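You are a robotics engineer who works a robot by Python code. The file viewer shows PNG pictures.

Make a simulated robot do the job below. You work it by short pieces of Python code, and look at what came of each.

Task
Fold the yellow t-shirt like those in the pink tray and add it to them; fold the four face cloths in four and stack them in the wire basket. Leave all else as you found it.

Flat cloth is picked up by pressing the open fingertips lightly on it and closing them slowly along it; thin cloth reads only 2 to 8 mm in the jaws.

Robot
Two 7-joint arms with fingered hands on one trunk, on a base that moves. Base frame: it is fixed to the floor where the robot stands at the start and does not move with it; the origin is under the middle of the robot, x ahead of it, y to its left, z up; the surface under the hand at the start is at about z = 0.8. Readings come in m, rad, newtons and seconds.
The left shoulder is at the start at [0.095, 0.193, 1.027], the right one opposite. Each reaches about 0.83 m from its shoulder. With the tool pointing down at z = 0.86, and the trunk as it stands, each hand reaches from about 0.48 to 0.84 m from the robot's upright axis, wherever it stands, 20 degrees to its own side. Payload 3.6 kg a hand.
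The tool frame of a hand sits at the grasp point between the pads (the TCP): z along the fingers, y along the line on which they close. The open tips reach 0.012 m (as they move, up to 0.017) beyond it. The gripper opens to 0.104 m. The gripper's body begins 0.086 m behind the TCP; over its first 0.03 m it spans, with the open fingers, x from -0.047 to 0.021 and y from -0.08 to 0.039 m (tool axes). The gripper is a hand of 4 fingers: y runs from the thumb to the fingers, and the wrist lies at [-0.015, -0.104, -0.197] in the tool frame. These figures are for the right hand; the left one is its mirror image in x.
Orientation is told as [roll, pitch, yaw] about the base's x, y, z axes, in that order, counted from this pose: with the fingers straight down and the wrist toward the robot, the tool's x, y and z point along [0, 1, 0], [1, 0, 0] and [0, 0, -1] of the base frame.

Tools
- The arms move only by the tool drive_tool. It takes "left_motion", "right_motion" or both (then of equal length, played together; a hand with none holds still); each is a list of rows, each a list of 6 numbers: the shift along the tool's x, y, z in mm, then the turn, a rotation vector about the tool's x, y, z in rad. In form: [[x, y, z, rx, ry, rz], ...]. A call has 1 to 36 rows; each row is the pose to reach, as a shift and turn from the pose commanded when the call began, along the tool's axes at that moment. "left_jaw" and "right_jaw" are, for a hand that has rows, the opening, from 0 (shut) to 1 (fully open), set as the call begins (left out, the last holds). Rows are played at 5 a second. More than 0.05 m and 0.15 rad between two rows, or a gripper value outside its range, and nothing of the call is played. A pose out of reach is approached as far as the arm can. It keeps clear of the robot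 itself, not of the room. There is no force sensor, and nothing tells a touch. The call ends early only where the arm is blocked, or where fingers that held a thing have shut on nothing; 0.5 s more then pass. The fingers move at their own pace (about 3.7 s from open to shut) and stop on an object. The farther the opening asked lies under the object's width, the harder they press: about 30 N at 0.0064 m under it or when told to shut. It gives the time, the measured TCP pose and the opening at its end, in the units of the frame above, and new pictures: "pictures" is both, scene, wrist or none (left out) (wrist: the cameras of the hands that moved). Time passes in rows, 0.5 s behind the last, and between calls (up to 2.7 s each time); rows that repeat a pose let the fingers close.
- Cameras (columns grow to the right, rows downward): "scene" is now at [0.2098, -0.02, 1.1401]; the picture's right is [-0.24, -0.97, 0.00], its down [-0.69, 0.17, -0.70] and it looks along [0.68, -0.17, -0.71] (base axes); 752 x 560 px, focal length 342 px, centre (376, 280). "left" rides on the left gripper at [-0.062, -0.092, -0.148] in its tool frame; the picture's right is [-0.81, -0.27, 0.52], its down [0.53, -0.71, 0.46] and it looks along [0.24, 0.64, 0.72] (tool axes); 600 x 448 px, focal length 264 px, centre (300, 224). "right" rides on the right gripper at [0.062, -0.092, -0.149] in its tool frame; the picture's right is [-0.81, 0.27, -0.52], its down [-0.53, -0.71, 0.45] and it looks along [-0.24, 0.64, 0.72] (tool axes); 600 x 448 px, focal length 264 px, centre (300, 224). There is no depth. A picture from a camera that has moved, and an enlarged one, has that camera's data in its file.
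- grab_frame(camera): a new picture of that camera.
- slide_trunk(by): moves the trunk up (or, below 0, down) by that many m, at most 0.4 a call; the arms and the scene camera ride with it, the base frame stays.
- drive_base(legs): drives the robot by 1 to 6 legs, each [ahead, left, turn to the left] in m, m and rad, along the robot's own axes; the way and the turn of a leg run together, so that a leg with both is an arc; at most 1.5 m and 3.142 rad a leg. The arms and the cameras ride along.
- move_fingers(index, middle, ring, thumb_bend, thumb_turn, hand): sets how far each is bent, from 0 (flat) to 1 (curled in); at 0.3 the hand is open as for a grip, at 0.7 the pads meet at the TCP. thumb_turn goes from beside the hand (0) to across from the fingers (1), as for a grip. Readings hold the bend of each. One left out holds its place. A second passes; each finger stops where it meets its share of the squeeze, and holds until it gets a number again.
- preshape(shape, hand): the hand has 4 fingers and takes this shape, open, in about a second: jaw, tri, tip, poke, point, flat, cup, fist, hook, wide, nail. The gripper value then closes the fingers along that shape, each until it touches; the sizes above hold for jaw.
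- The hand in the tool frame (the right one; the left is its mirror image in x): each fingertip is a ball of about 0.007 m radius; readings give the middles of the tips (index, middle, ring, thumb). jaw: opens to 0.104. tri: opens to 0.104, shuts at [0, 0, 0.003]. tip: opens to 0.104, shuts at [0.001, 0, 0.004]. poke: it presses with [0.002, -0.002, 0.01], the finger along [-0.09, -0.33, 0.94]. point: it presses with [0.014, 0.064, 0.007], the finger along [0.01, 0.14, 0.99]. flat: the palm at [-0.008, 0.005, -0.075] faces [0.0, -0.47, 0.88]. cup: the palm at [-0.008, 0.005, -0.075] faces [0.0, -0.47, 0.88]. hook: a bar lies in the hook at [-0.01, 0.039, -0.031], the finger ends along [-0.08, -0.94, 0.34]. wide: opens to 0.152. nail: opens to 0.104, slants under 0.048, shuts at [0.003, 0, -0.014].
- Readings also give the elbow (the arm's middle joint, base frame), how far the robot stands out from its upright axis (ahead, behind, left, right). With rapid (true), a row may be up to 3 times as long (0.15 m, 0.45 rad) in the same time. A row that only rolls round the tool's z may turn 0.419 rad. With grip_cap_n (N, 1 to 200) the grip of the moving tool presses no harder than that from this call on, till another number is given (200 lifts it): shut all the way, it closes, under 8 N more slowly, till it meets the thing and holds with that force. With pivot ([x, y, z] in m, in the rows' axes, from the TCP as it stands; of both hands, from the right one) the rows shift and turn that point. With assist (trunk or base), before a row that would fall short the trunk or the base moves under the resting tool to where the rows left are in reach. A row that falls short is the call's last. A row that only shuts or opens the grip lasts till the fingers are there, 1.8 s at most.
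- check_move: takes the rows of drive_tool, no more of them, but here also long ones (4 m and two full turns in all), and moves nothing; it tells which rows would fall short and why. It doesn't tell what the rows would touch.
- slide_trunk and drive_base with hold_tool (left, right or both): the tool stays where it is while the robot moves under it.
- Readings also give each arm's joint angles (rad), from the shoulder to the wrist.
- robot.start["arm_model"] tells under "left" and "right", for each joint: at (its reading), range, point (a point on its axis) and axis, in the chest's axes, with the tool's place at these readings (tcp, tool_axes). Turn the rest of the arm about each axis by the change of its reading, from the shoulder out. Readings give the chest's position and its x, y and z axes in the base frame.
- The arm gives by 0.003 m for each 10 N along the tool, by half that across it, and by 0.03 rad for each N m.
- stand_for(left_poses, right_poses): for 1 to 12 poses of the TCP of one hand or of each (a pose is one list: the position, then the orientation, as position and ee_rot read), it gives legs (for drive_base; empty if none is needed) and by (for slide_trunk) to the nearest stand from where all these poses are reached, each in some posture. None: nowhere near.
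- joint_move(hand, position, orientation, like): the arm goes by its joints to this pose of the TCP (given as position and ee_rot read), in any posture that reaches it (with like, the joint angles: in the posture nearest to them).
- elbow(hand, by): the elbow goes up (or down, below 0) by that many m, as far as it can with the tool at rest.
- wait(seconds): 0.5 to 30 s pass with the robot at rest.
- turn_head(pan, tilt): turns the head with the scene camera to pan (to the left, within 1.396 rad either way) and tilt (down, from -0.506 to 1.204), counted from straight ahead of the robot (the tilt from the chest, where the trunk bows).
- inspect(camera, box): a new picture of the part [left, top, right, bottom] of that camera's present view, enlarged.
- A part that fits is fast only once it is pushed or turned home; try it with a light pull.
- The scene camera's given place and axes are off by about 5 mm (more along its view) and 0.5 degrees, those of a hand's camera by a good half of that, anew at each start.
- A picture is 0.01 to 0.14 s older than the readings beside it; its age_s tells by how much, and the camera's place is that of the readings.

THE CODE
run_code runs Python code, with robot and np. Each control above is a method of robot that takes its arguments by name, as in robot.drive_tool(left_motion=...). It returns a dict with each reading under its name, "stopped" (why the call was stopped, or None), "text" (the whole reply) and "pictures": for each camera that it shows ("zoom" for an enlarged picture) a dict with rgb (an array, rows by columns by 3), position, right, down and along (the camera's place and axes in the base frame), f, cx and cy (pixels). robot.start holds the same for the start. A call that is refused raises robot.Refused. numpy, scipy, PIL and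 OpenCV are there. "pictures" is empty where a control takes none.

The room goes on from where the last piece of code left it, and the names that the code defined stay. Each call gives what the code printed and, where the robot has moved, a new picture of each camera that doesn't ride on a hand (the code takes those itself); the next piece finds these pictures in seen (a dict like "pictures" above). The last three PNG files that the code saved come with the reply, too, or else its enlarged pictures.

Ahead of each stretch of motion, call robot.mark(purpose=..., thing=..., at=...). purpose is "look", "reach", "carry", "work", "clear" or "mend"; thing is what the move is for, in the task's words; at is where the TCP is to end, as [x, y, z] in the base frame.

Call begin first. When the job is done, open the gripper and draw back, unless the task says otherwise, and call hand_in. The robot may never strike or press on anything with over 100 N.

Request:
begin()

```text
The code runs in /workdir/runs/start0.
t: 0.0
left_position: [0.4898, 0.0547, 1.0077]
left_ee_rot: [0.0, 0.0, 0.0]
left_width: 0.1037
left_shape: jaw
left_bend: [0.3, 0.3, 0.3, 0.3, 0.97]
left_fingertips: [[-0.0062, 0.0582, 0.0025], [0.0107, 0.0598, 0.0032], [0.0283, 0.0604, 0.0006], [-0.0002, -0.0585, 0.0027]]
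left_joint angles: [2.588, 0.609, -1.377, 2.049, 1.396, -1.705, 1.408]
left_elbow: [0.346, 0.347, 1.133]
right_position: [0.3977, -0.3024, 0.9724]
right_ee_rot: [0.0, -0.003, 0.002]
right_width: 0.1037
right_shape: jaw
right_bend: [0.3, 0.3, 0.3, 0.3, 0.97]
right_fingertips: [[0.0061, 0.0577, 0.0032], [-0.0109, 0.0584, 0.0038], [-0.0274, 0.0588, -0.0006], [0.0002, -0.0592, 0.0025]]
right_joint angles: [0.606, 1.539, 0.668, 2.396, 1.546, -1.58, 0.805]
right_elbow: [0.118, -0.505, 1.035]
trunk travel left (down, up): [-0.254, 0.282]
robot x, y, heading: [0.0024, 0.0001, 0.001]
stands out: [0.57, 0.29, 0.41, 0.57]
chest position: [0.079, 0.0, 1.0388]
chest axes: [[0.8036, 0.0, -0.5952], [0.0, 1.0, 0.0], [0.5952, 0.0, 0.8036]]
head pan, tilt: [-0.243, 0.796]
at 0 s; pictures: scene
```

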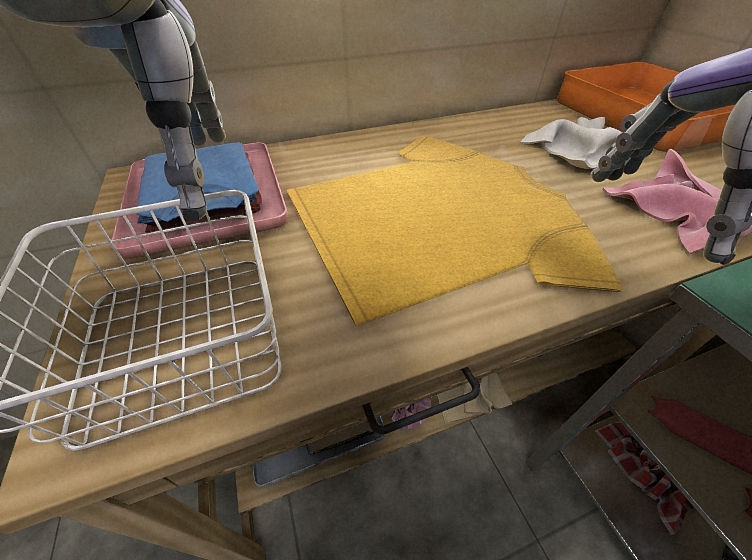

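```python
print(robot.start.keys())
for k,v in robot.start.items():
    if k not in('pictures',): print(k, v)
p=robot.start['pictures']['scene']
print({k:v for k,v in p.items() if k!='rgb'})
r=robot.inspect(camera='scene', box=[90,110,320,280])
print(r['text'])
```

```text
dict_keys(['stopped', 'text', 't', 'left_position', 'left_ee_rot', 'left_width', 'left_shape', 'left_bend', 'left_fingertips', 'left_joint angles', 'left_elbow', 'right_position', 'right_ee_rot', 'right_width', 'right_shape', 'right_bend', 'right_fingertips', 'right_joint angles', 'right_elbow', 'trunk travel left (down, up)', 'robot x, y, heading', 'stands out', 'chest position', 'chest axes', 'head pan, tilt', 'pictures', 'arm_model'])
stopped None
text t: 0.0
left_position: [0.4898, 0.0547, 1.0077]
left_ee_rot: [0.0, 0.0, 0.0]
left_width: 0.1037
left_shape: jaw
left_bend: [0.3, 0.3, 0.3, 0.3, 0.97]
left_fingertips: [[-0.0062, 0.0582, 0.0025], [0.0107, 0.0598, 0.0032], [0.0283, 0.0604, 0.0006], [-0.0002, -0.0585, 0.0027]]
left_joint angles: [2.588, 0.609, -1.377, 2.049, 1.396, -1.705, 1.408]
left_elbow: [0.346, 0.347, 1.133]
right_position: [0.3977, -0.3024, 0.9724]
right_ee_rot: [0.0, -0.003, 0.002]
right_width: 0.1037
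right_shape: jaw
right_bend: [0.3, 0.3, 0.3, 0.3, 0.97]
right_fingertips: [[0.0061, 0.0577, 0.0032], [-0.0109, 0.0584, 0.0038], [-0.0274, 0.0588, -0.0006], [0.0002, -0.0592, 0.0025]]
right_joint angles: [0.606, 1.539, 0.668, 2.396, 1.546, -1.58, 0.805]
right_elbow: [0.118, -0.505, 1.035]
trunk travel left (down, up): [-0.254, 0.282]
robot x, y, heading: [0.0024, 0.0001, 0.001]
stands out: [0.57, 0.29, 0.41, 0.57]
chest position: [0.079, 0.0, 1.0388]
chest axes: [[0.8036, 0.0, -0.5952], [0.0, 1.0, 0.0], [0.5952, 0.0, 0.8036]]
head pan, tilt: [-0.243, 0.796]
t 0.0
left_position [0.4898, 0.0547, 1.0077]
left_ee_rot [0.0, 0.0, 0.0]
left_width 0.1037
left_shape jaw
left_bend [0.3, 0.3, 0.3, 0.3, 0.97]
left_fingertips [[-0.0062, 0.0582, 0.0025], [0.0107, 0.0598, 0.0032], [0.0283, 0.0604, 0.0006], [-0.0002, -0.0585, 0.0027]]
left_joint angles [2.588, 0.609, -1.377, 2.049, 1.396, -1.705, 1.408]
left_elbow [0.346, 0.347, 1.133]
right_position [0.3977, -0.3024, 0.9724]
right_ee_rot [0.0, -0.003, 0.002]
right_width 0.1037
right_shape jaw
right_bend [0.3, 0.3, 0.3, 0.3, 0.97]
right_fingertips [[0.0061, 0.0577, 0.0032], [-0.0109, 0.0584, 0.0038], [-0.0274, 0.0588, -0.0006], [0.0002, -0.0592, 0.0025]]
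right_joint angles [0.606, 1.539, 0.668, 2.396, 1.546, -1.58, 0.805]
right_elbow [0.118, -0.505, 1.035]
trunk travel left (down, up) [-0.254, 0.282]
robot x, y, heading [0.0024, 0.0001, 0.001]
stands out [0.57, 0.29, 0.41, 0.57]
chest position [0.079, 0.0, 1.0388]
chest axes [[0.8036, 0.0, -0.5952], [0.0, 1.0, 0.0], [0.5952, 0.0, 0.8036]]
head pan, tilt [-0.243, 0.796]
arm_model {'left': {'at': [2.58867, 0.60825, -1.37689, 2.04971, 1.39539, -1.70484, 1.40883], 'range': [[-1.15192, 2.96706], [-0.40143, 2.56563], [-2.56563, 2.56563], [0.03491, 2.51327], [-2.86234, 2.86234], [-2.00713, 2.00713], [-3.00197, 3.00197]], 'point': [[0.02, 0.1246, 0.0], [0.02, 0.1926, 0.0], [0.0603, 0.2461, 0.0654], [0.1583, 0.3474, 0.2348], [0.1635, 0.2613, 0.2783], [0.1473, 0.0697, 0.3158], [0.2001, 0.0697, 0.3002]], 'axis': [[0.0, -1.0, 0.0], [-0.851, 0.0, 0.5252], [-0.431, -0.5714, -0.6984], [0.8929, -0.1582, -0.4216], [0.0828, 0.978, -0.1916], [-0.28, -0.1617, -0.9463], [-0.9589, 0.0002, 0.2837]], 'slides': [False, False, False, False, False, False, False], 'tcp': [0.3486, 0.0547, 0.2194], 'tool_axes': [[0.0001, 1.0, -0.0005], [0.8037, 0.0003, 0.5951], [0.5951, -0.0004, -0.8037]]}, 'right': {'at': [0.60615, 1.53955, 0.66794, 2.39616, 1.54566, -1.58005, 0.80442], 'range': [[-1.15192, 2.96706], [-0.40143, 2.56563], [-2.56563, 2.56563], [0.03491, 2.51327], [-2.86234, 2.86234], [-2.00713, 2.00713], [-3.00197, 3.00197]], 'point': [[0.02, -0.1246, 0.0], [0.02, -0.1926, 0.0], [0.0217, -0.2862, -0.0024], [0.0341, -0.505, 0.0199], [0.0578, -0.4587, 0.1014], [0.0941, -0.3175, 0.2321], [0.1469, -0.3174, 0.2166]], 'axis': [[0.0, -1.0, 0.0], [-0.8218, 0.0, -0.5697], [0.0178, -0.9995, -0.0256], [-0.9561, -0.0245, 0.292], [0.1853, 0.7213, 0.6673], [0.2029, -0.6926, 0.6922], [0.9598, 0.0004, -0.2809]], 'slides':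 [False, False, False, False, False, False, False], 'tcp': [0.2957, -0.3024, 0.1363], 'tool_axes': [[-0.0008, 1.0, -0.0011], [0.8019, 0.0013, 0.5975], [0.5975, -0.0005, -0.8019]]}}
{'position': array([ 0.2098, -0.02  ,  1.1401]), 'right': array([-0.2394, -0.9709,  0.    ]), 'down': array([-0.694 ,  0.1711, -0.6993]), 'along': array([ 0.679 , -0.1674, -0.7148]), 'f': 341.7, 'cx': 376.0, 'cy': 280.0, 'age_s': 0.034}
3.27 times; it has an f, cx and cy of its own
at 0 s; pictures: 002_zoom.png
```

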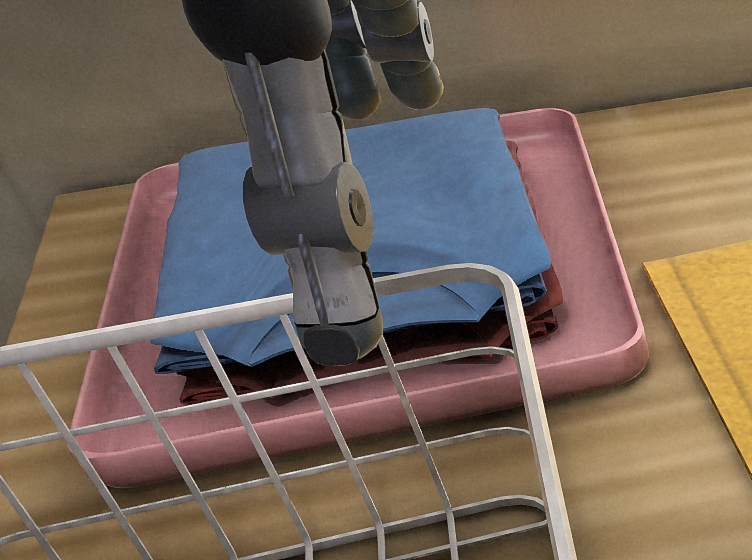

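```python
from PIL import Image
import os
def save(p,name,scale=1):
    im=Image.fromarray(p['rgb'])
    if scale!=1: im=im.resize((int(im.width*scale),int(im.height*scale)),Image.LANCZOS)
    im.save(name)
L0=robot.grab_frame(camera='left'); R0=robot.grab_frame(camera='right')
print(L0['text']); print(L0['pictures'].keys())
save(L0['pictures']['left'],'l0.png',1.5); save(R0['pictures']['right'],'r0.png',1.5)
S0=robot.start['pictures']['scene']
save(S0,'s0.png',2)
```

```text
taken
dict_keys(['left'])
at 0 s; pictures: l0.png, r0.png, s0.png
```

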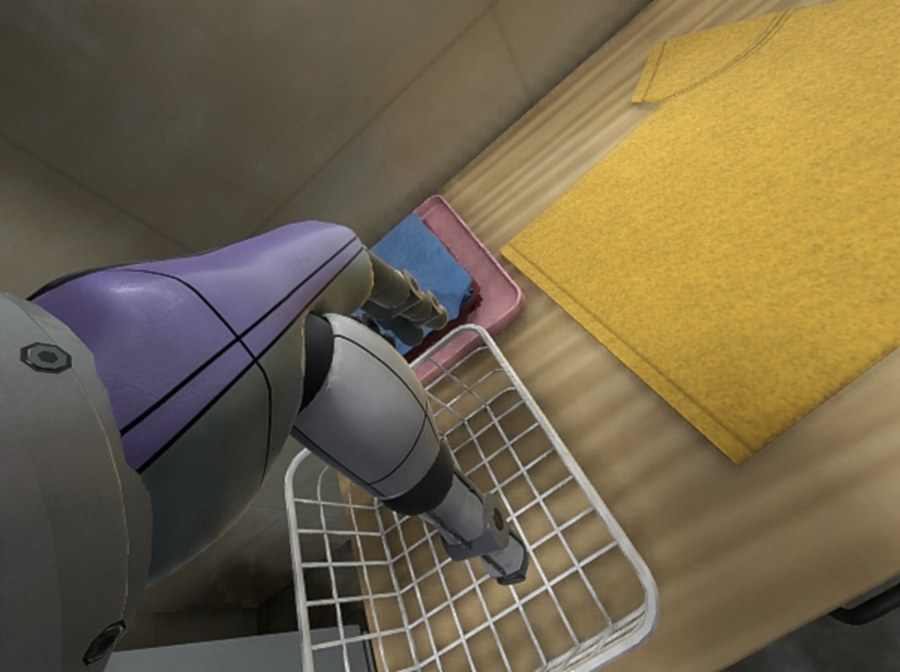

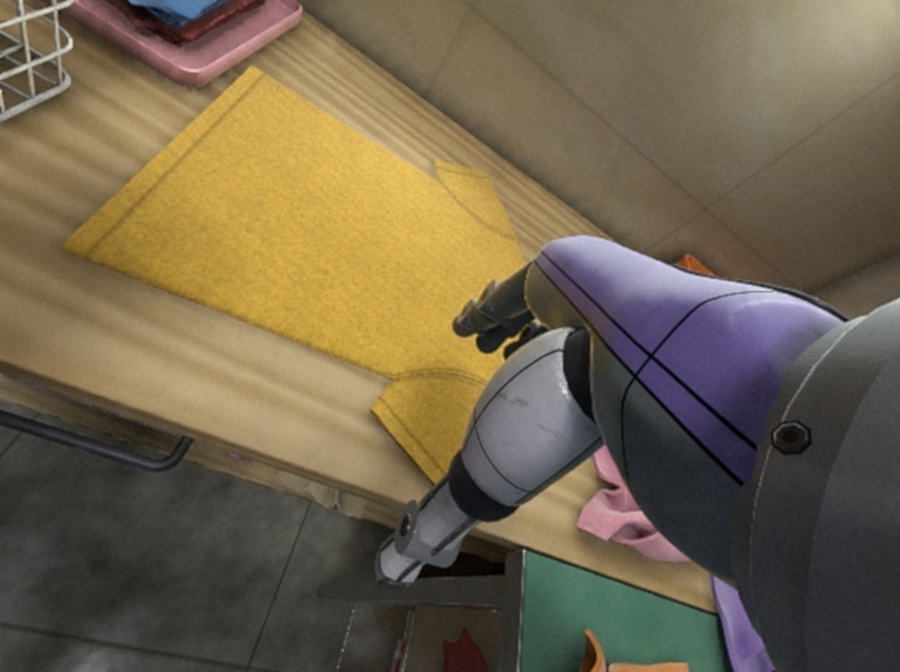

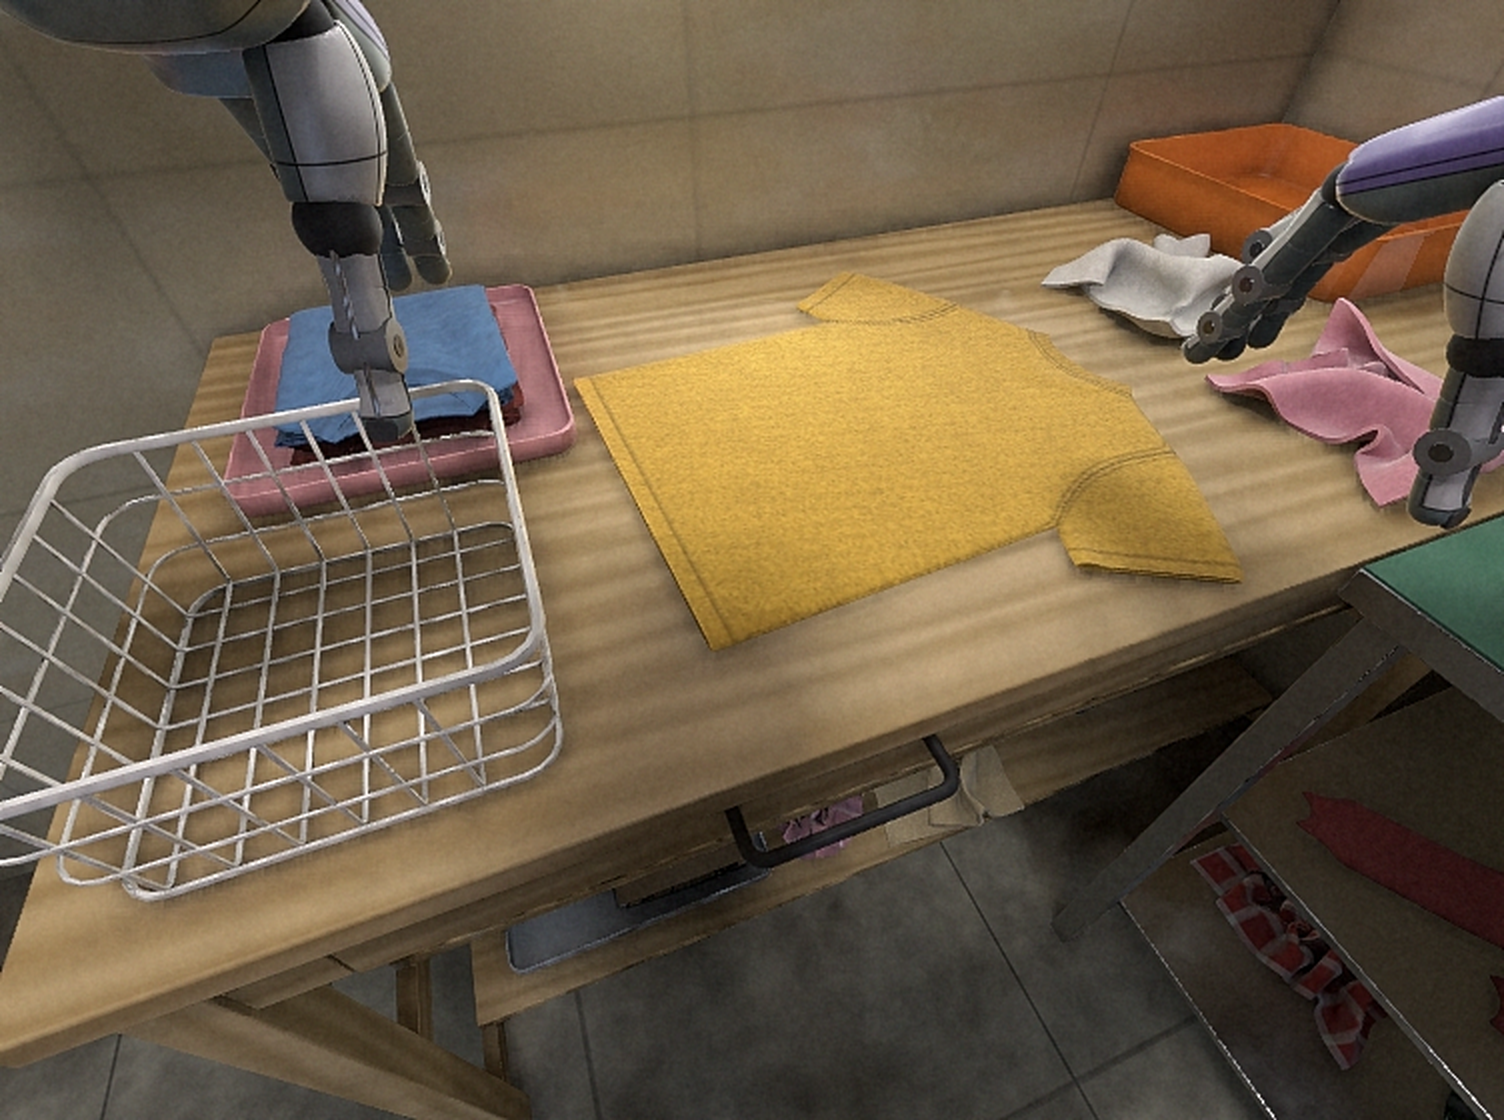

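```python
robot.mark(purpose='look', thing='face cloths', at=[0.3977,-0.3024,0.9724])
r=robot.turn_head(pan=-0.95, tilt=0.7)
S1=r['pictures']['scene']
save(S1,'s1.png',2)
print({k:v for k,v in S1.items() if k!='rgb'})
```

```text
{'position': array([ 0.18  , -0.0713,  1.1484]), 'right': array([-0.8128, -0.5826,  0.    ]), 'down': array([-0.3748,  0.5229, -0.7656]), 'along': array([ 0.446 , -0.6222, -0.6434]), 'f': 341.7, 'cx': 376.0, 'cy': 280.0, 'age_s': 0.031}
at 1 s; pictures: scene, s1.png
```

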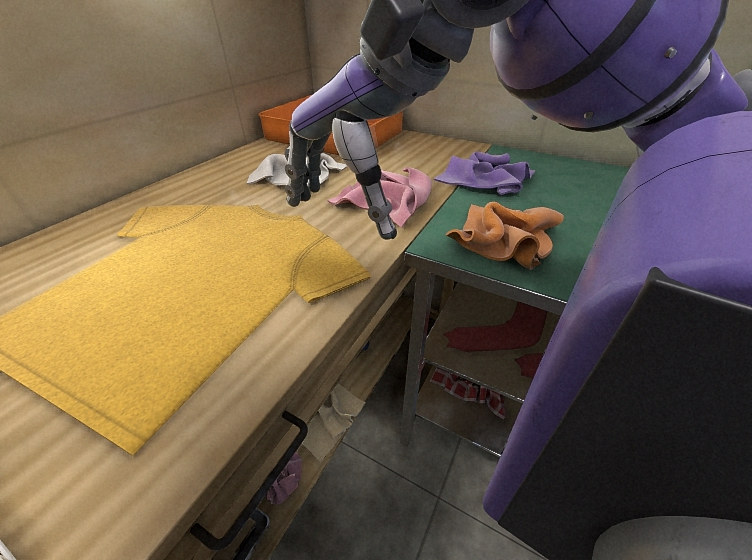

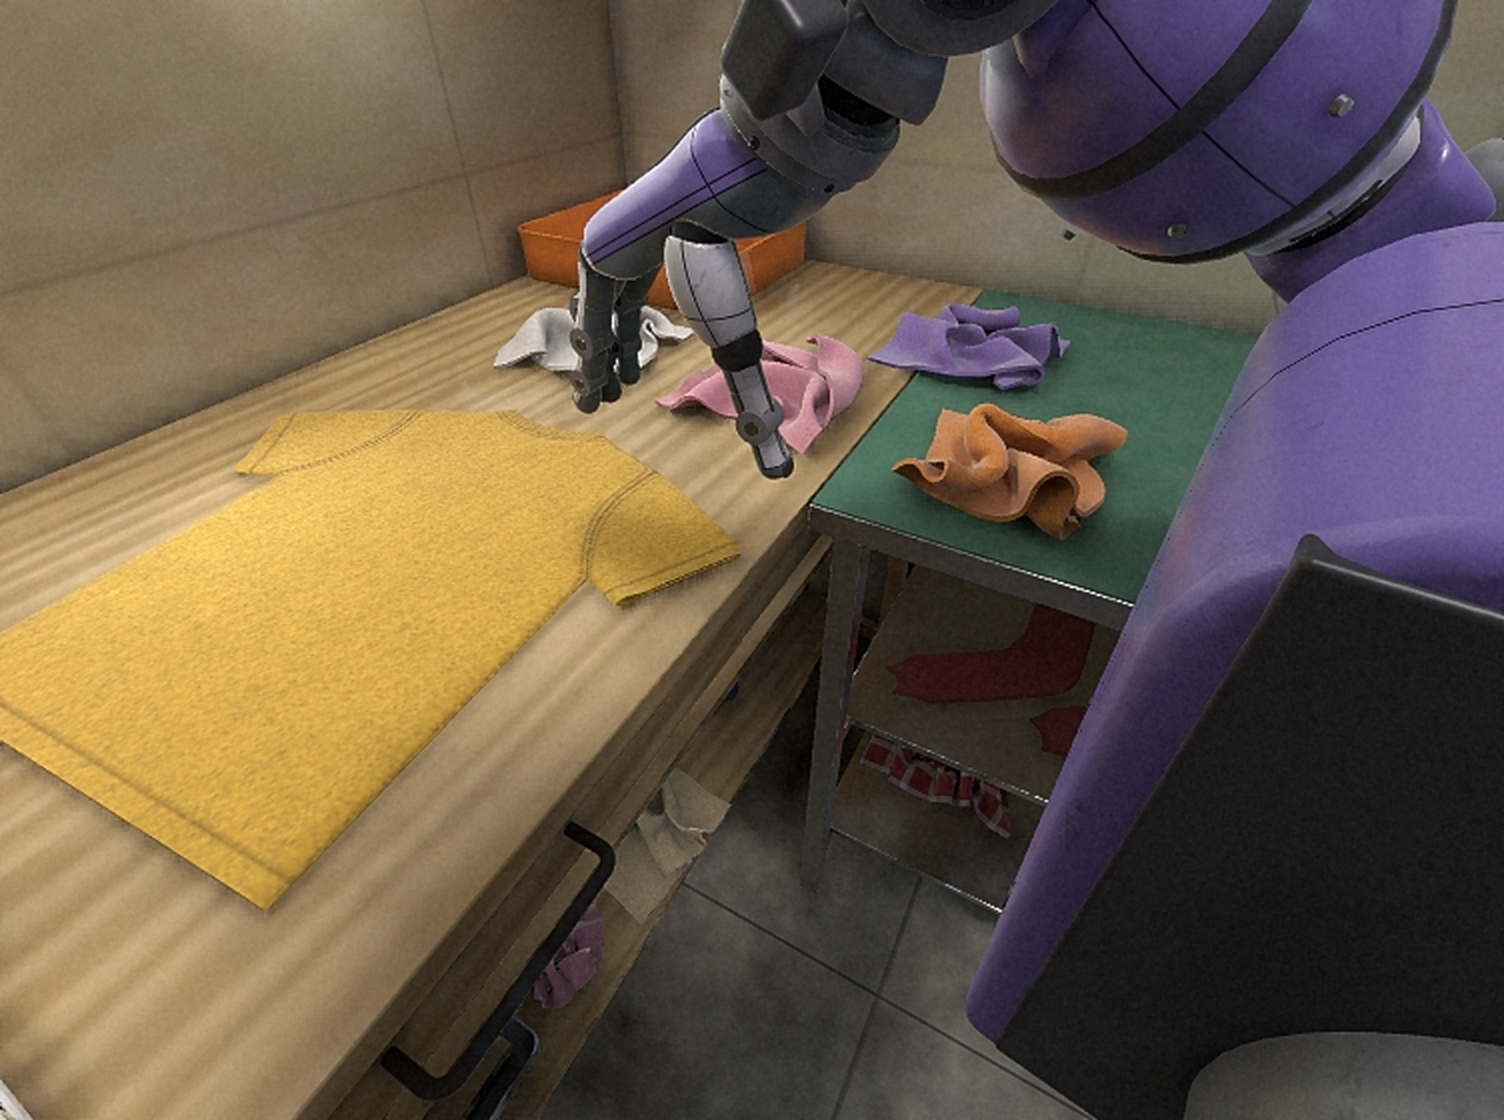

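```python
import cv2
from scipy.spatial.transform import Rotation as Rot
def ray(p,u,v):
    d=np.array(p['along'])+(u-p['cx'])/p['f']*np.array(p['right'])+(v-p['cy'])/p['f']*np.array(p['down'])
    return np.array(p['position']),d/np.linalg.norm(d)
def onz(p,u,v,z):
    o,d=ray(p,u,v); return o+d*(z-o[2])/d[2]
def proj(p,X):
    X=np.asarray(X,float); d=X-np.array(p['position'])
    a=d@np.array(p['along'])
    return np.stack([p['cx']+p['f']*(d@np.array(p['right']))/a,p['cy']+p['f']*(d@np.array(p['down']))/a],-1)
def tri(obs):
    A=np.zeros((3,3));b=np.zeros(3);rs=[]
    for p,u,v in obs:
        o,d=ray(p,u,v);M=np.eye(3)-np.outer(d,d);A+=M;b+=M@o;rs.append((o,M))
    X=np.linalg.solve(A,b)
    return X,[round(float(np.linalg.norm(M@(X-o))),4) for o,M in rs]
def ortho(p,z,x0,x1,y0,y1,res=0.001,grid=0.05,name=None,marks=None):
    # image up = +x, image left=+y
    H=int(round((x1-x0)/res));W=int(round((y1-y0)/res))
    xs=x1-(np.arange(H)+.5)*res; ys=y1-(np.arange(W)+.5)*res
    X=np.stack([np.repeat(xs[:,None],W,1),np.repeat(ys[None],H,0),np.full((H,W),z)],-1)
    uv=proj(p,X).astype(np.float32)
    a=(X-np.array(p['position']))@np.array(p['along'])
    uv[a<=0.01]=-10
    im=cv2.remap(np.ascontiguousarray(p['rgb']),uv[...,0]-0.5,uv[...,1]-0.5,cv2.INTER_CUBIC)
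    raw=im.copy()
    if grid:
        ov=im.copy()
        for x in np.arange(np.ceil(x0/grid-1e-9)*grid,x1,grid):
            r=int(round((x1-x)/res)); cv2.line(ov,(0,r),(W,r),(0,255,255),1)
        for y in np.arange(np.ceil(y0/grid-1e-9)*grid,y1,grid):
            c=int(round((y1-y)/res)); cv2.line(ov,(c,0),(c,H),(0,255,255),1)
        im=cv2.addWeighted(ov,0.3,im,0.7,0)
        for x in np.arange(np.ceil(x0/grid-1e-9)*grid,x1,grid):
            r=int(round((x1-x)/res)); cv2.putText(im,'%.2f'%x,(2,r-2),0,0.42,(255,255,255),1)
        for y in np.arange(np.ceil(y0/grid-1e-9)*grid,y1,grid):
            c=int(round((y1-y)/res)); cv2.putText(im,'%.2f'%y,(c+2,12),0,0.4,(255,255,255),1)
    if marks is not None:
        for m in marks:
            cv2.circle(im,(int(round((y1-m[1])/res)),int(round((x1-m[0])/res))),4,(255,0,0),1)
    if name: Image.fromarray(im).save(name)
    return im if grid else raw
Lp=L0['pictures']['left'];Rp=R0['pictures']['right']
print('hem near',tri([(S0,715/2,650/2),(S1,269/2,909/2),(Lp,738/1.5,465/1.5),(Rp,63/1.5,247/1.5)]))
print('hem far',tri([(S0,573/2,381/2),(Lp,499/1.5,250/1.5),(Rp,252/1.5,66/1.5)]))
print('far sleeve in',tri([(S0,796/2,307/2),(S1,234/2,470/2),(Lp,632/1.5,102/1.5),(Rp,435/1.5,160/1.5)]))
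print('near sleeve in',tri([(S0,1075/2,566/2),(S1,617/2,604/2),(Rp,370/1.5,409/1.5)]))
print('table corner',tri([(S0,1362/2,569/2),(S1,810/2,501/2),(Rp,524/1.5,550/1.5)]))
```

```text
hem near (array([ 0.45492912, -0.05512522,  0.80854716]), [0.003, 0.0032, 0.0021, 0.0014])
hem far (array([0.77517507, 0.00630244, 0.81127876]), [0.0029, 0.0038, 0.0067])
far sleeve in (array([ 0.85528765, -0.22475335,  0.81655791]), [0.0037, 0.0026, 0.0017, 0.0071])
near sleeve in (array([ 0.45811347, -0.2981326 ,  0.81811887]), [0.0013, 0.0009, 0.0012])
table corner (array([ 0.41032193, -0.47291932,  0.823205  ]), [0.0009, 0.0014, 0.0011])
at 1 s; pictures: none, as the robot has not moved
```

```python
ortho(S0,0.812,0.25,1.05,-0.7,0.5,name='o0.png')
ortho(S1,0.812,0.0,1.05,-1.2,0.1,name='o1.png')
ortho(Rp,0.812,0.25,1.05,-0.7,0.5,name='o2.png');
```

```text
at 1 s; pictures: o0.png, o1.png, o2.png
```

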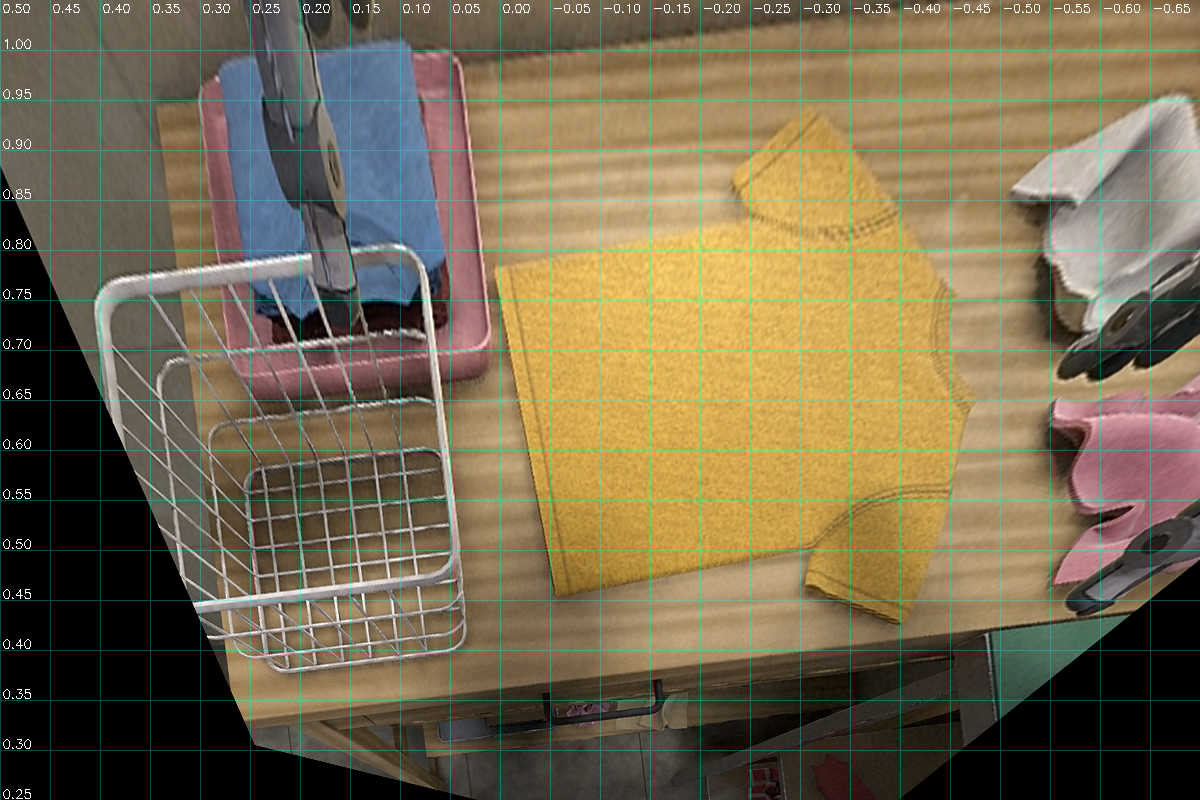

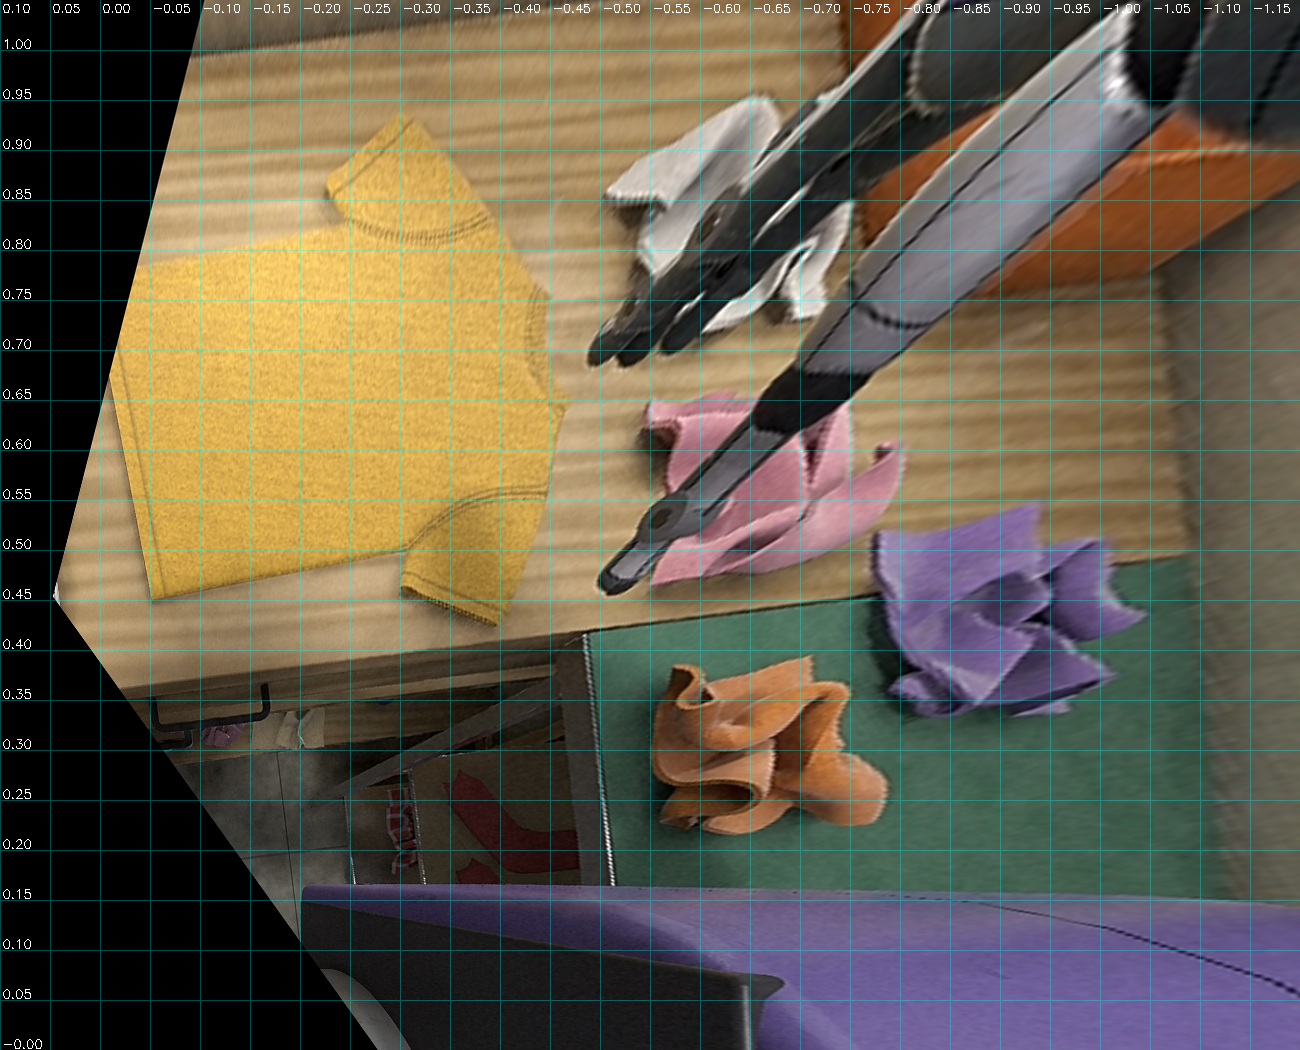

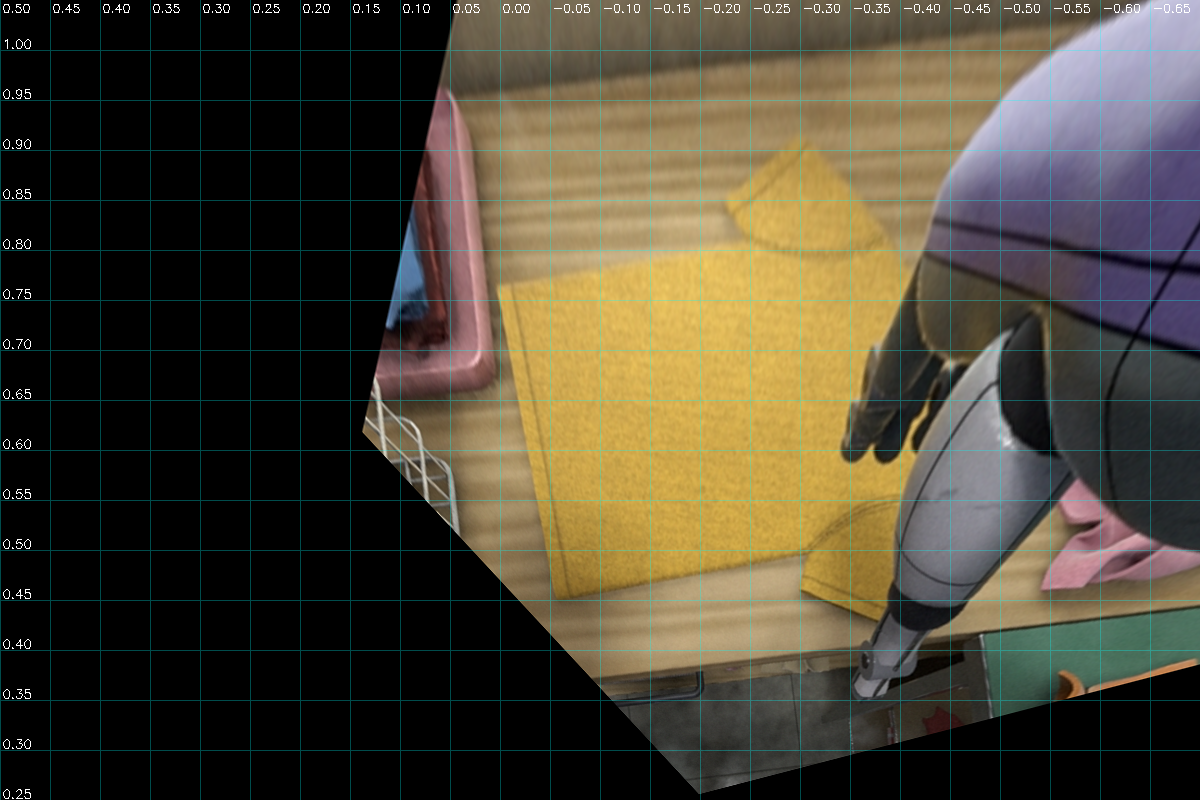

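```python
robot.mark(purpose='look', thing='folded shirts in the pink tray', at=[0.4898,0.0547,1.0077])
r=robot.turn_head(pan=0.3, tilt=0.6)
S2=r['pictures']['scene']
print({k:v for k,v in S2.items() if k!='rgb'})
uv=proj(S2,[0.80,0.16,0.85]);print(uv)
z=robot.inspect(camera='scene', box=[int(uv[0]-80),int(uv[1]-60),int(uv[0]+80),int(uv[1]+60)])
Z2=z['pictures']['zoom']
z=robot.inspect(camera='left', box=[220,120,360,260])
ZL=z['pictures']['zoom']
z=robot.inspect(camera='right', box=[40,0,210,70])
```

```text
{'position': array([0.2161, 0.027 , 1.1571]), 'right': array([ 0.2956, -0.9553,  0.    ]), 'down': array([-0.5409, -0.1674, -0.8243]), 'along': array([ 0.7874,  0.2437, -0.5662]), 'f': 341.7, 'cx': 376.0, 'cy': 280.0, 'age_s': 0.054}
[399.36601056 236.41725912]
at 3 s; pictures: scene, 008_zoom.png, 009_zoom.png, 010_zoom.png
```

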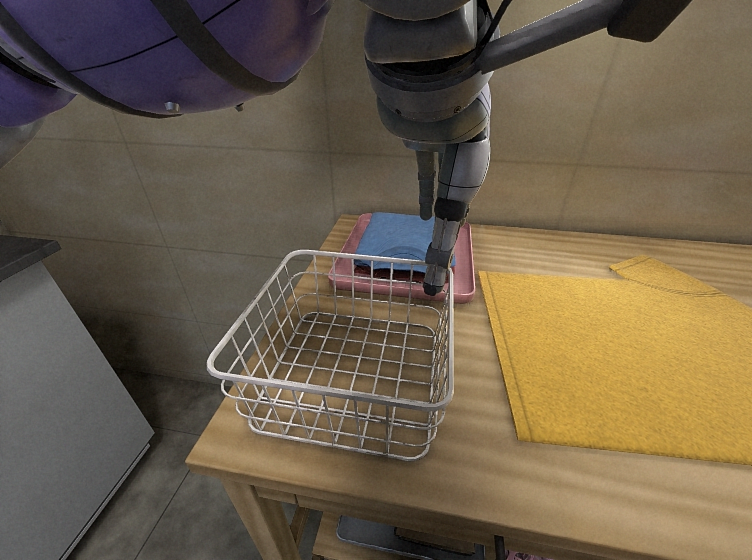

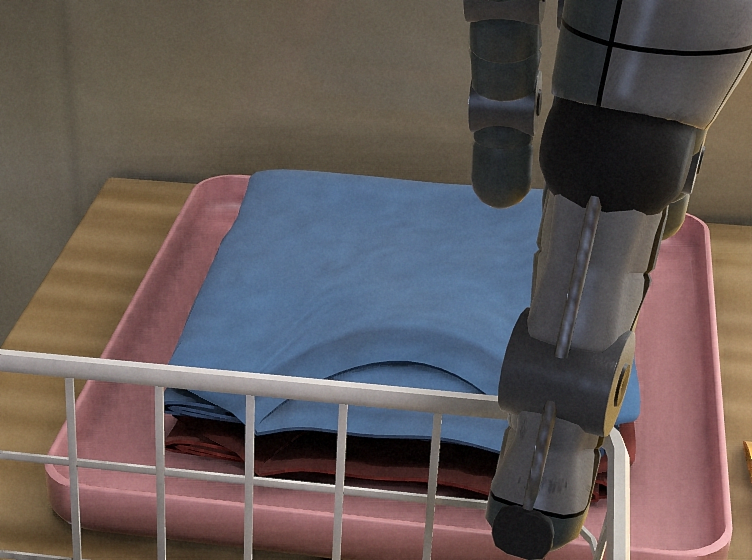

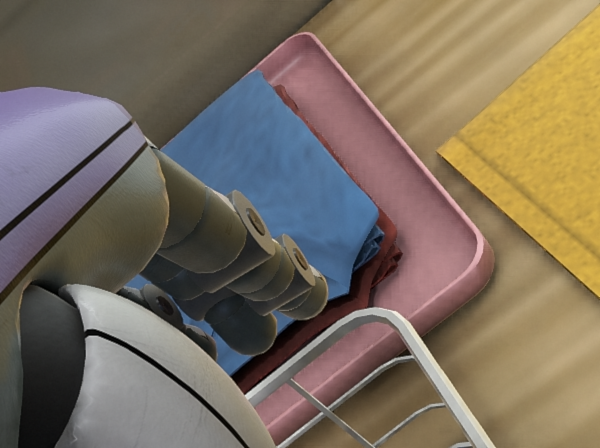

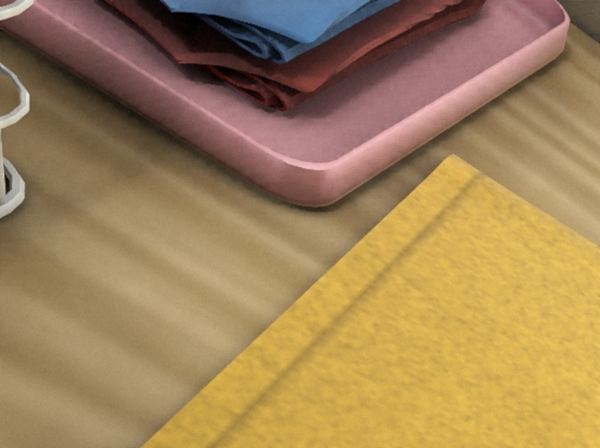

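```python
# first zoom was box [90,110,320,280] of S0, 3.27x ; use S0 coordinates
def z0(u,v): 
    s=752/230.0
    # zoom keeps aspect; box centre (205,195)
    return (205+(u-376)/s,195+(v-280)/s)
print('blue far right',tri([(S0,*z0(497,110)),(ZL,258,70)]))
print('blue near right',tri([(S0,*z0(552,268)),(ZL,381,212)]))
print('blue far left',tri([(S0,*z0(183,155)),(Z2,256,171)]))
print('blue near left',tri([(S0,*z0(153,342)),(Z2,163,388)]))
print('tray far right',tri([(S0,*z0(570,112)),(ZL,308,35),(Z2,706,222)]))
print('tray near right',tri([(S0,*z0(638,340)),(ZL,484,247)]))
for zz in (0.84,0.85):
    print(zz,[onz(S0,*z0(*q),zz).round(3) for q in [(497,110),(552,268),(183,155),(153,342)]])
ortho(Z2,0.85,0.6,1.05,-0.05,0.35,res=0.0005,name='o0.png');
ortho(ZL,0.85,0.6,1.05,-0.05,0.35,res=0.0005,name='o1.png');
```

```text
blue far right (array([0.8914049 , 0.07427421, 0.85843859]), [0.0004, 0.0004])
blue near right (array([0.72398463, 0.0460951 , 0.84872621]), [0.0001, 0.0001])
blue far left (array([0.85798427, 0.23198513, 0.86579732]), [0.0007, 0.0007])
blue near left (array([0.6685728 , 0.20525352, 0.86730066]), [0.0016, 0.0016])
tray far right (array([0.90339705, 0.03489531, 0.84848968]), [0.0006, 0.0015, 0.0012])
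tray near right (array([0.68008728, 0.01074871, 0.83029854]), [0.0, 0.0])
0.84 [array([0.936, 0.08 , 0.84 ]), array([0.739, 0.048, 0.84 ]), array([0.917, 0.255, 0.84 ]), array([0.718, 0.228, 0.84 ])]
0.85 [array([0.912, 0.077, 0.85 ]), array([0.722, 0.046, 0.85 ]), array([0.894, 0.246, 0.85 ]), array([0.701, 0.22 , 0.85 ])]
at 3 s; pictures: o0.png, o1.png
```

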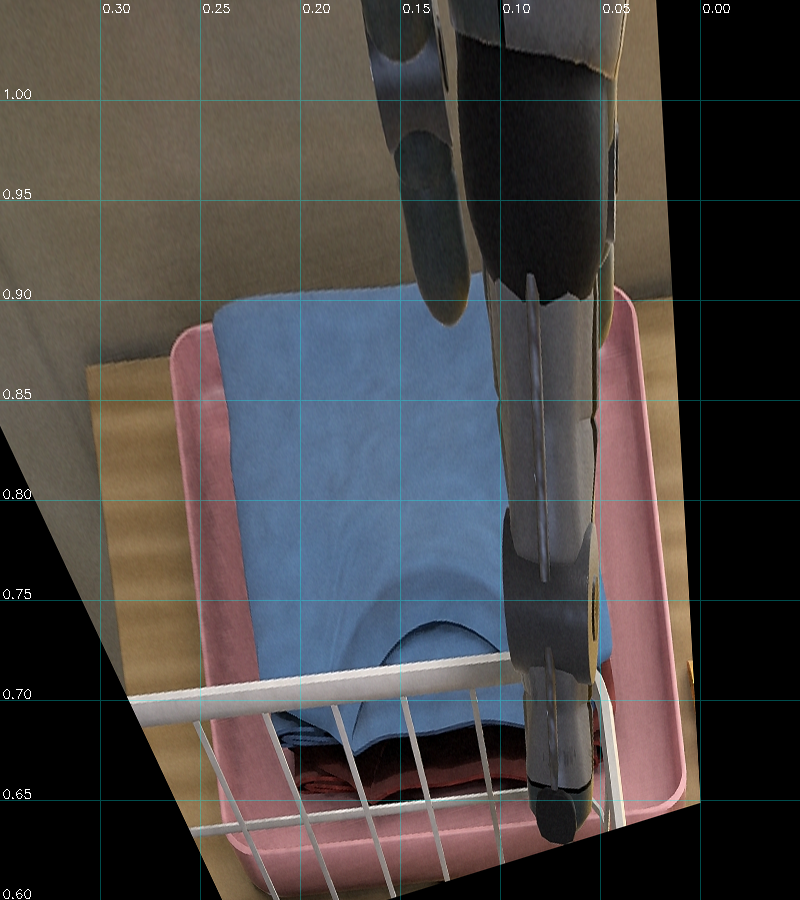

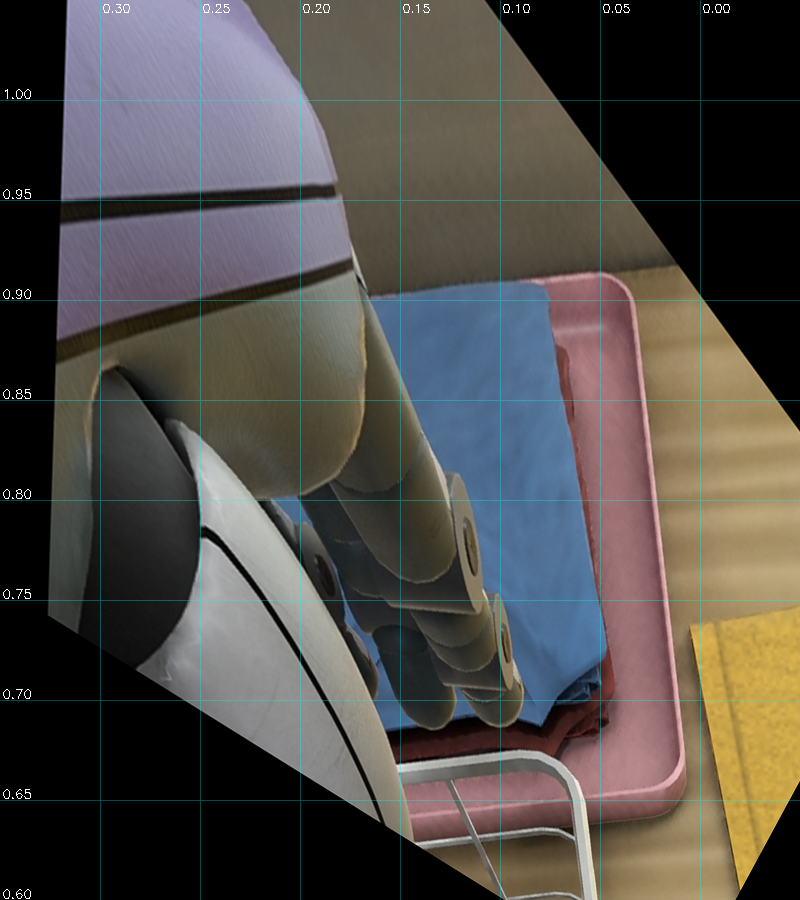

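```python
AM=robot.start['arm_model']
R0m=np.array([[0,1,0],[1,0,0],[0,0,-1]],float).T
def rpy2R(rpy): return Rot.from_euler('xyz',rpy).as_matrix()@R0m
def R2rpy(R): return Rot.from_matrix(R@R0m.T).as_euler('xyz')
def rod(a,t):
    K=np.array([[0,-a[2],a[1]],[a[2],0,-a[0]],[-a[1],a[0],0]])
    return np.eye(3)+np.sin(t)*K+(1-np.cos(t))*K@K
def fk(h,q):
    m=AM[h];R=np.eye(3);t=np.zeros(3);ax=[];pt=[]
    for i in range(7):
        a=np.array(m['axis'][i]);a=a/np.linalg.norm(a);p=np.array(m['point'][i])
        ax.append(R@a);pt.append(R@p+t)
        Ri=rod(a,q[i]-m['at'][i])
        t=R@(p-Ri@p)+t;R=R@Ri
    P=R@np.array(m['tcp'])+t;RR=R@np.array(m['tool_axes']).T
    J=np.array([np.r_[np.cross(ax[i],P-pt[i]),ax[i]] for i in range(7)]).T
    return P,RR,J,pt
def ik(h,P,R,q0,chestP,chestR,it=60):
    Pc=chestR.T@(np.array(P)-chestP);Rc=chestR.T@R
    q=np.array(q0,float);rg=np.array(AM[h]['range']);lo=rg[:,0]+0.03;hi=rg[:,1]-0.03
    for k in range(it):
        p,r,J,pt=fk(h,q)
        e=np.r_[Pc-p,0.3*Rot.from_matrix(Rc@r.T).as_rotvec()]
        if np.linalg.norm(e)<5e-4: break
        J=J.copy();J[3:]*=0.3
        w=np.ones(7)
        for _ in range(3):
            Jw=J*w
            dq=w*(Jw.T@np.linalg.solve(Jw@Jw.T+1e-4*np.eye(6),e))
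            bad=((q+dq<lo)&(q<=lo+1e-6))|((q+dq>hi)&(q>=hi-1e-6))
            if not bad.any():break
            w[bad]=0
        s=np.abs(dq).max()
        if s>0.3:dq*=0.3/s
        q=np.clip(q+dq,lo,hi)
    return q,np.linalg.norm(e),chestR@pt[3]+chestP
st=r
cP=np.array(st['chest position']);cR=np.array(st['chest axes']).T
p,rr,J,pt=fk('right',st['right_joint angles']);print(cR@p+cP,st['right_position'],R2rpy(cR@rr))
for h in ['right']:
  for yaw in (0,0.8,-0.8,1.57):
    print(h,'yaw',yaw)
    for x in np.arange(0.95,0.29,-0.05):
        s=''
        for y in np.arange(0.3,-0.81,-0.05):
            q,e,el=ik(h,[x,y,0.83],rpy2R([0,0,yaw]),st[h+'_joint angles'],cP,cR,40)
            s+=' #' if e<1e-3 else ' .'
        print('%.2f'%x,s)
print('y from .3 to -.8')
```

```text
[ 0.39773198 -0.30232563  0.97224702] [0.3977, -0.3024, 0.9724] [ 0.00075411 -0.002556    0.0008527 ]
right yaw 0
0.95  . . . . . . . . . . . . . . . . . . . . . . .
0.90  . . . . . . . . . . . . . . . . . . . . . . .
0.85  . . . . . . . . . . . . . . . . . . . . . . .
0.80  . . . . . . . . . . . . . . . . . . . . . . .
0.75  . . . . . . . . . . . # # # # . . . . . . . .
0.70  . . . . . . . . . . # # # # # # # . . . . . .
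0.65  . . . . . . . . . # # # # # # # # # . . . . .
0.60  . . . . . . . . # # # # # # # # # # # . . . .
0.55  . . . . . . . . # # # # # # # # # # # # . . .
0.50  . . . . . . . # # # # # # # # # # # # # # . .
0.45  . . . . . . . # # # # # # # # # # # # # # . .
0.40  . . . . . . . . . . . . . # # # # # # # # . .
0.35  . . . . . . . . . . . . . . # # # # # # # # .
0.30  . . . . . . . . . . . . . . . # # # # # # # .
right yaw 0.8
0.95  . . . . . . . . . . . . . . . . . . . . . . .
0.90  . . . . . . . . . . . . . . . . . . . . . . .
0.85  . . . . . . . . . . . . . . . . . . . . . . .
0.80  . . . . . . . . . . . . . . . . . . . . . . .
0.75  . . . . . . . . . . . . . . . . . . . . . . .
0.70  . . . . . . . . . . # # # # . . . . . . . . .
0.65  . . . . . . . . # # # # # # # # . . . . . . .
0.60  . . . . . . . # # # # # # # # # # . . . . . .
0.55  . . . . . . # # # # # # # # # # # # . . . . .
0.50  . . . . . . # # # # # # # # # # # # # . . . .
0.45  . . . . . . # # # # # # # # # # # # # . . . .
0.40  . . . . . . # # . . # # # # # # # # # # . . .
0.35  . . . . . . . . . . . . # # # # # # # # . . .
0.30  . . . . . . . . . . . . . # # # # # # # . . .
right yaw -0.8
0.95  . . . . . . . . . . . . . . . . . . . . . . .
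0.90  . . . . . . . . . . . . . . . . . . . . . . .
0.85  . . . . . . . . . . . . . . . . . . . . . . .
0.80  . . . . . . . . . . . . . . . . . . . . . . .
0.75  . . . . . . . . . . . . . . . . . . . . . . .
0.70  . . . . . . . . . . . . # # # # # # . . . . .
0.65  . . . . . . . . . . # # # # # # # # # . . . .
0.60  . . . . . . . . . . # # # # # # # # # # . . .
0.55  . . . . . . . . . # # # # # # # # # # # # . .
0.50  . . . . . . . . . # # # # # # # # # # # # # .
0.45  . . . . . . . . . # # # # # # # # # # # # # .
0.40  . . . . . . . . . . . . . . # # # # # # # # #
0.35  . . . . . . . . . . . . . . . # # # # # # # #
0.30  . . . . . . . . . . . . . . . . # # # # # # #
right yaw 1.57
0.95  . . . . . . . . . . . . . . . . . . . . . . .
0.90  . . . . . . . . . . . . . . . . . . . . . . .
0.85  . . . . . . . . . . . . . . . . . . . . . . .
0.80  . . . . . . . . . . . . . . . . . . . . . . .
0.75  . . . . . . . . . . . . . . . . . . . . . . .
0.70  . . . . . . . . . . . . . . . . . . . . . . .
0.65  . . . . . . . . . . . . . . . . . . . . . . .
0.60  . . . . . . . . # # # # # # . . . . . . . . .
0.55  . . . . . . . # # # # # # # # # . . . . . . .
0.50  . . . . . . # # # # # # # # # # # . . . . . .
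0.45  . . . . . . # # # # # # # # # # # # . . . . .
0.40  . . . . . . # # # # # # # # # # # # . . . . .
0.35  . . . . . . # # # # # # # # # # # # # . . . .
0.30  . . . . . . . . . . . # # # # # # # # . . . .
y from .3 to -.8
at 3 s; pictures: none, as the robot has not moved
```

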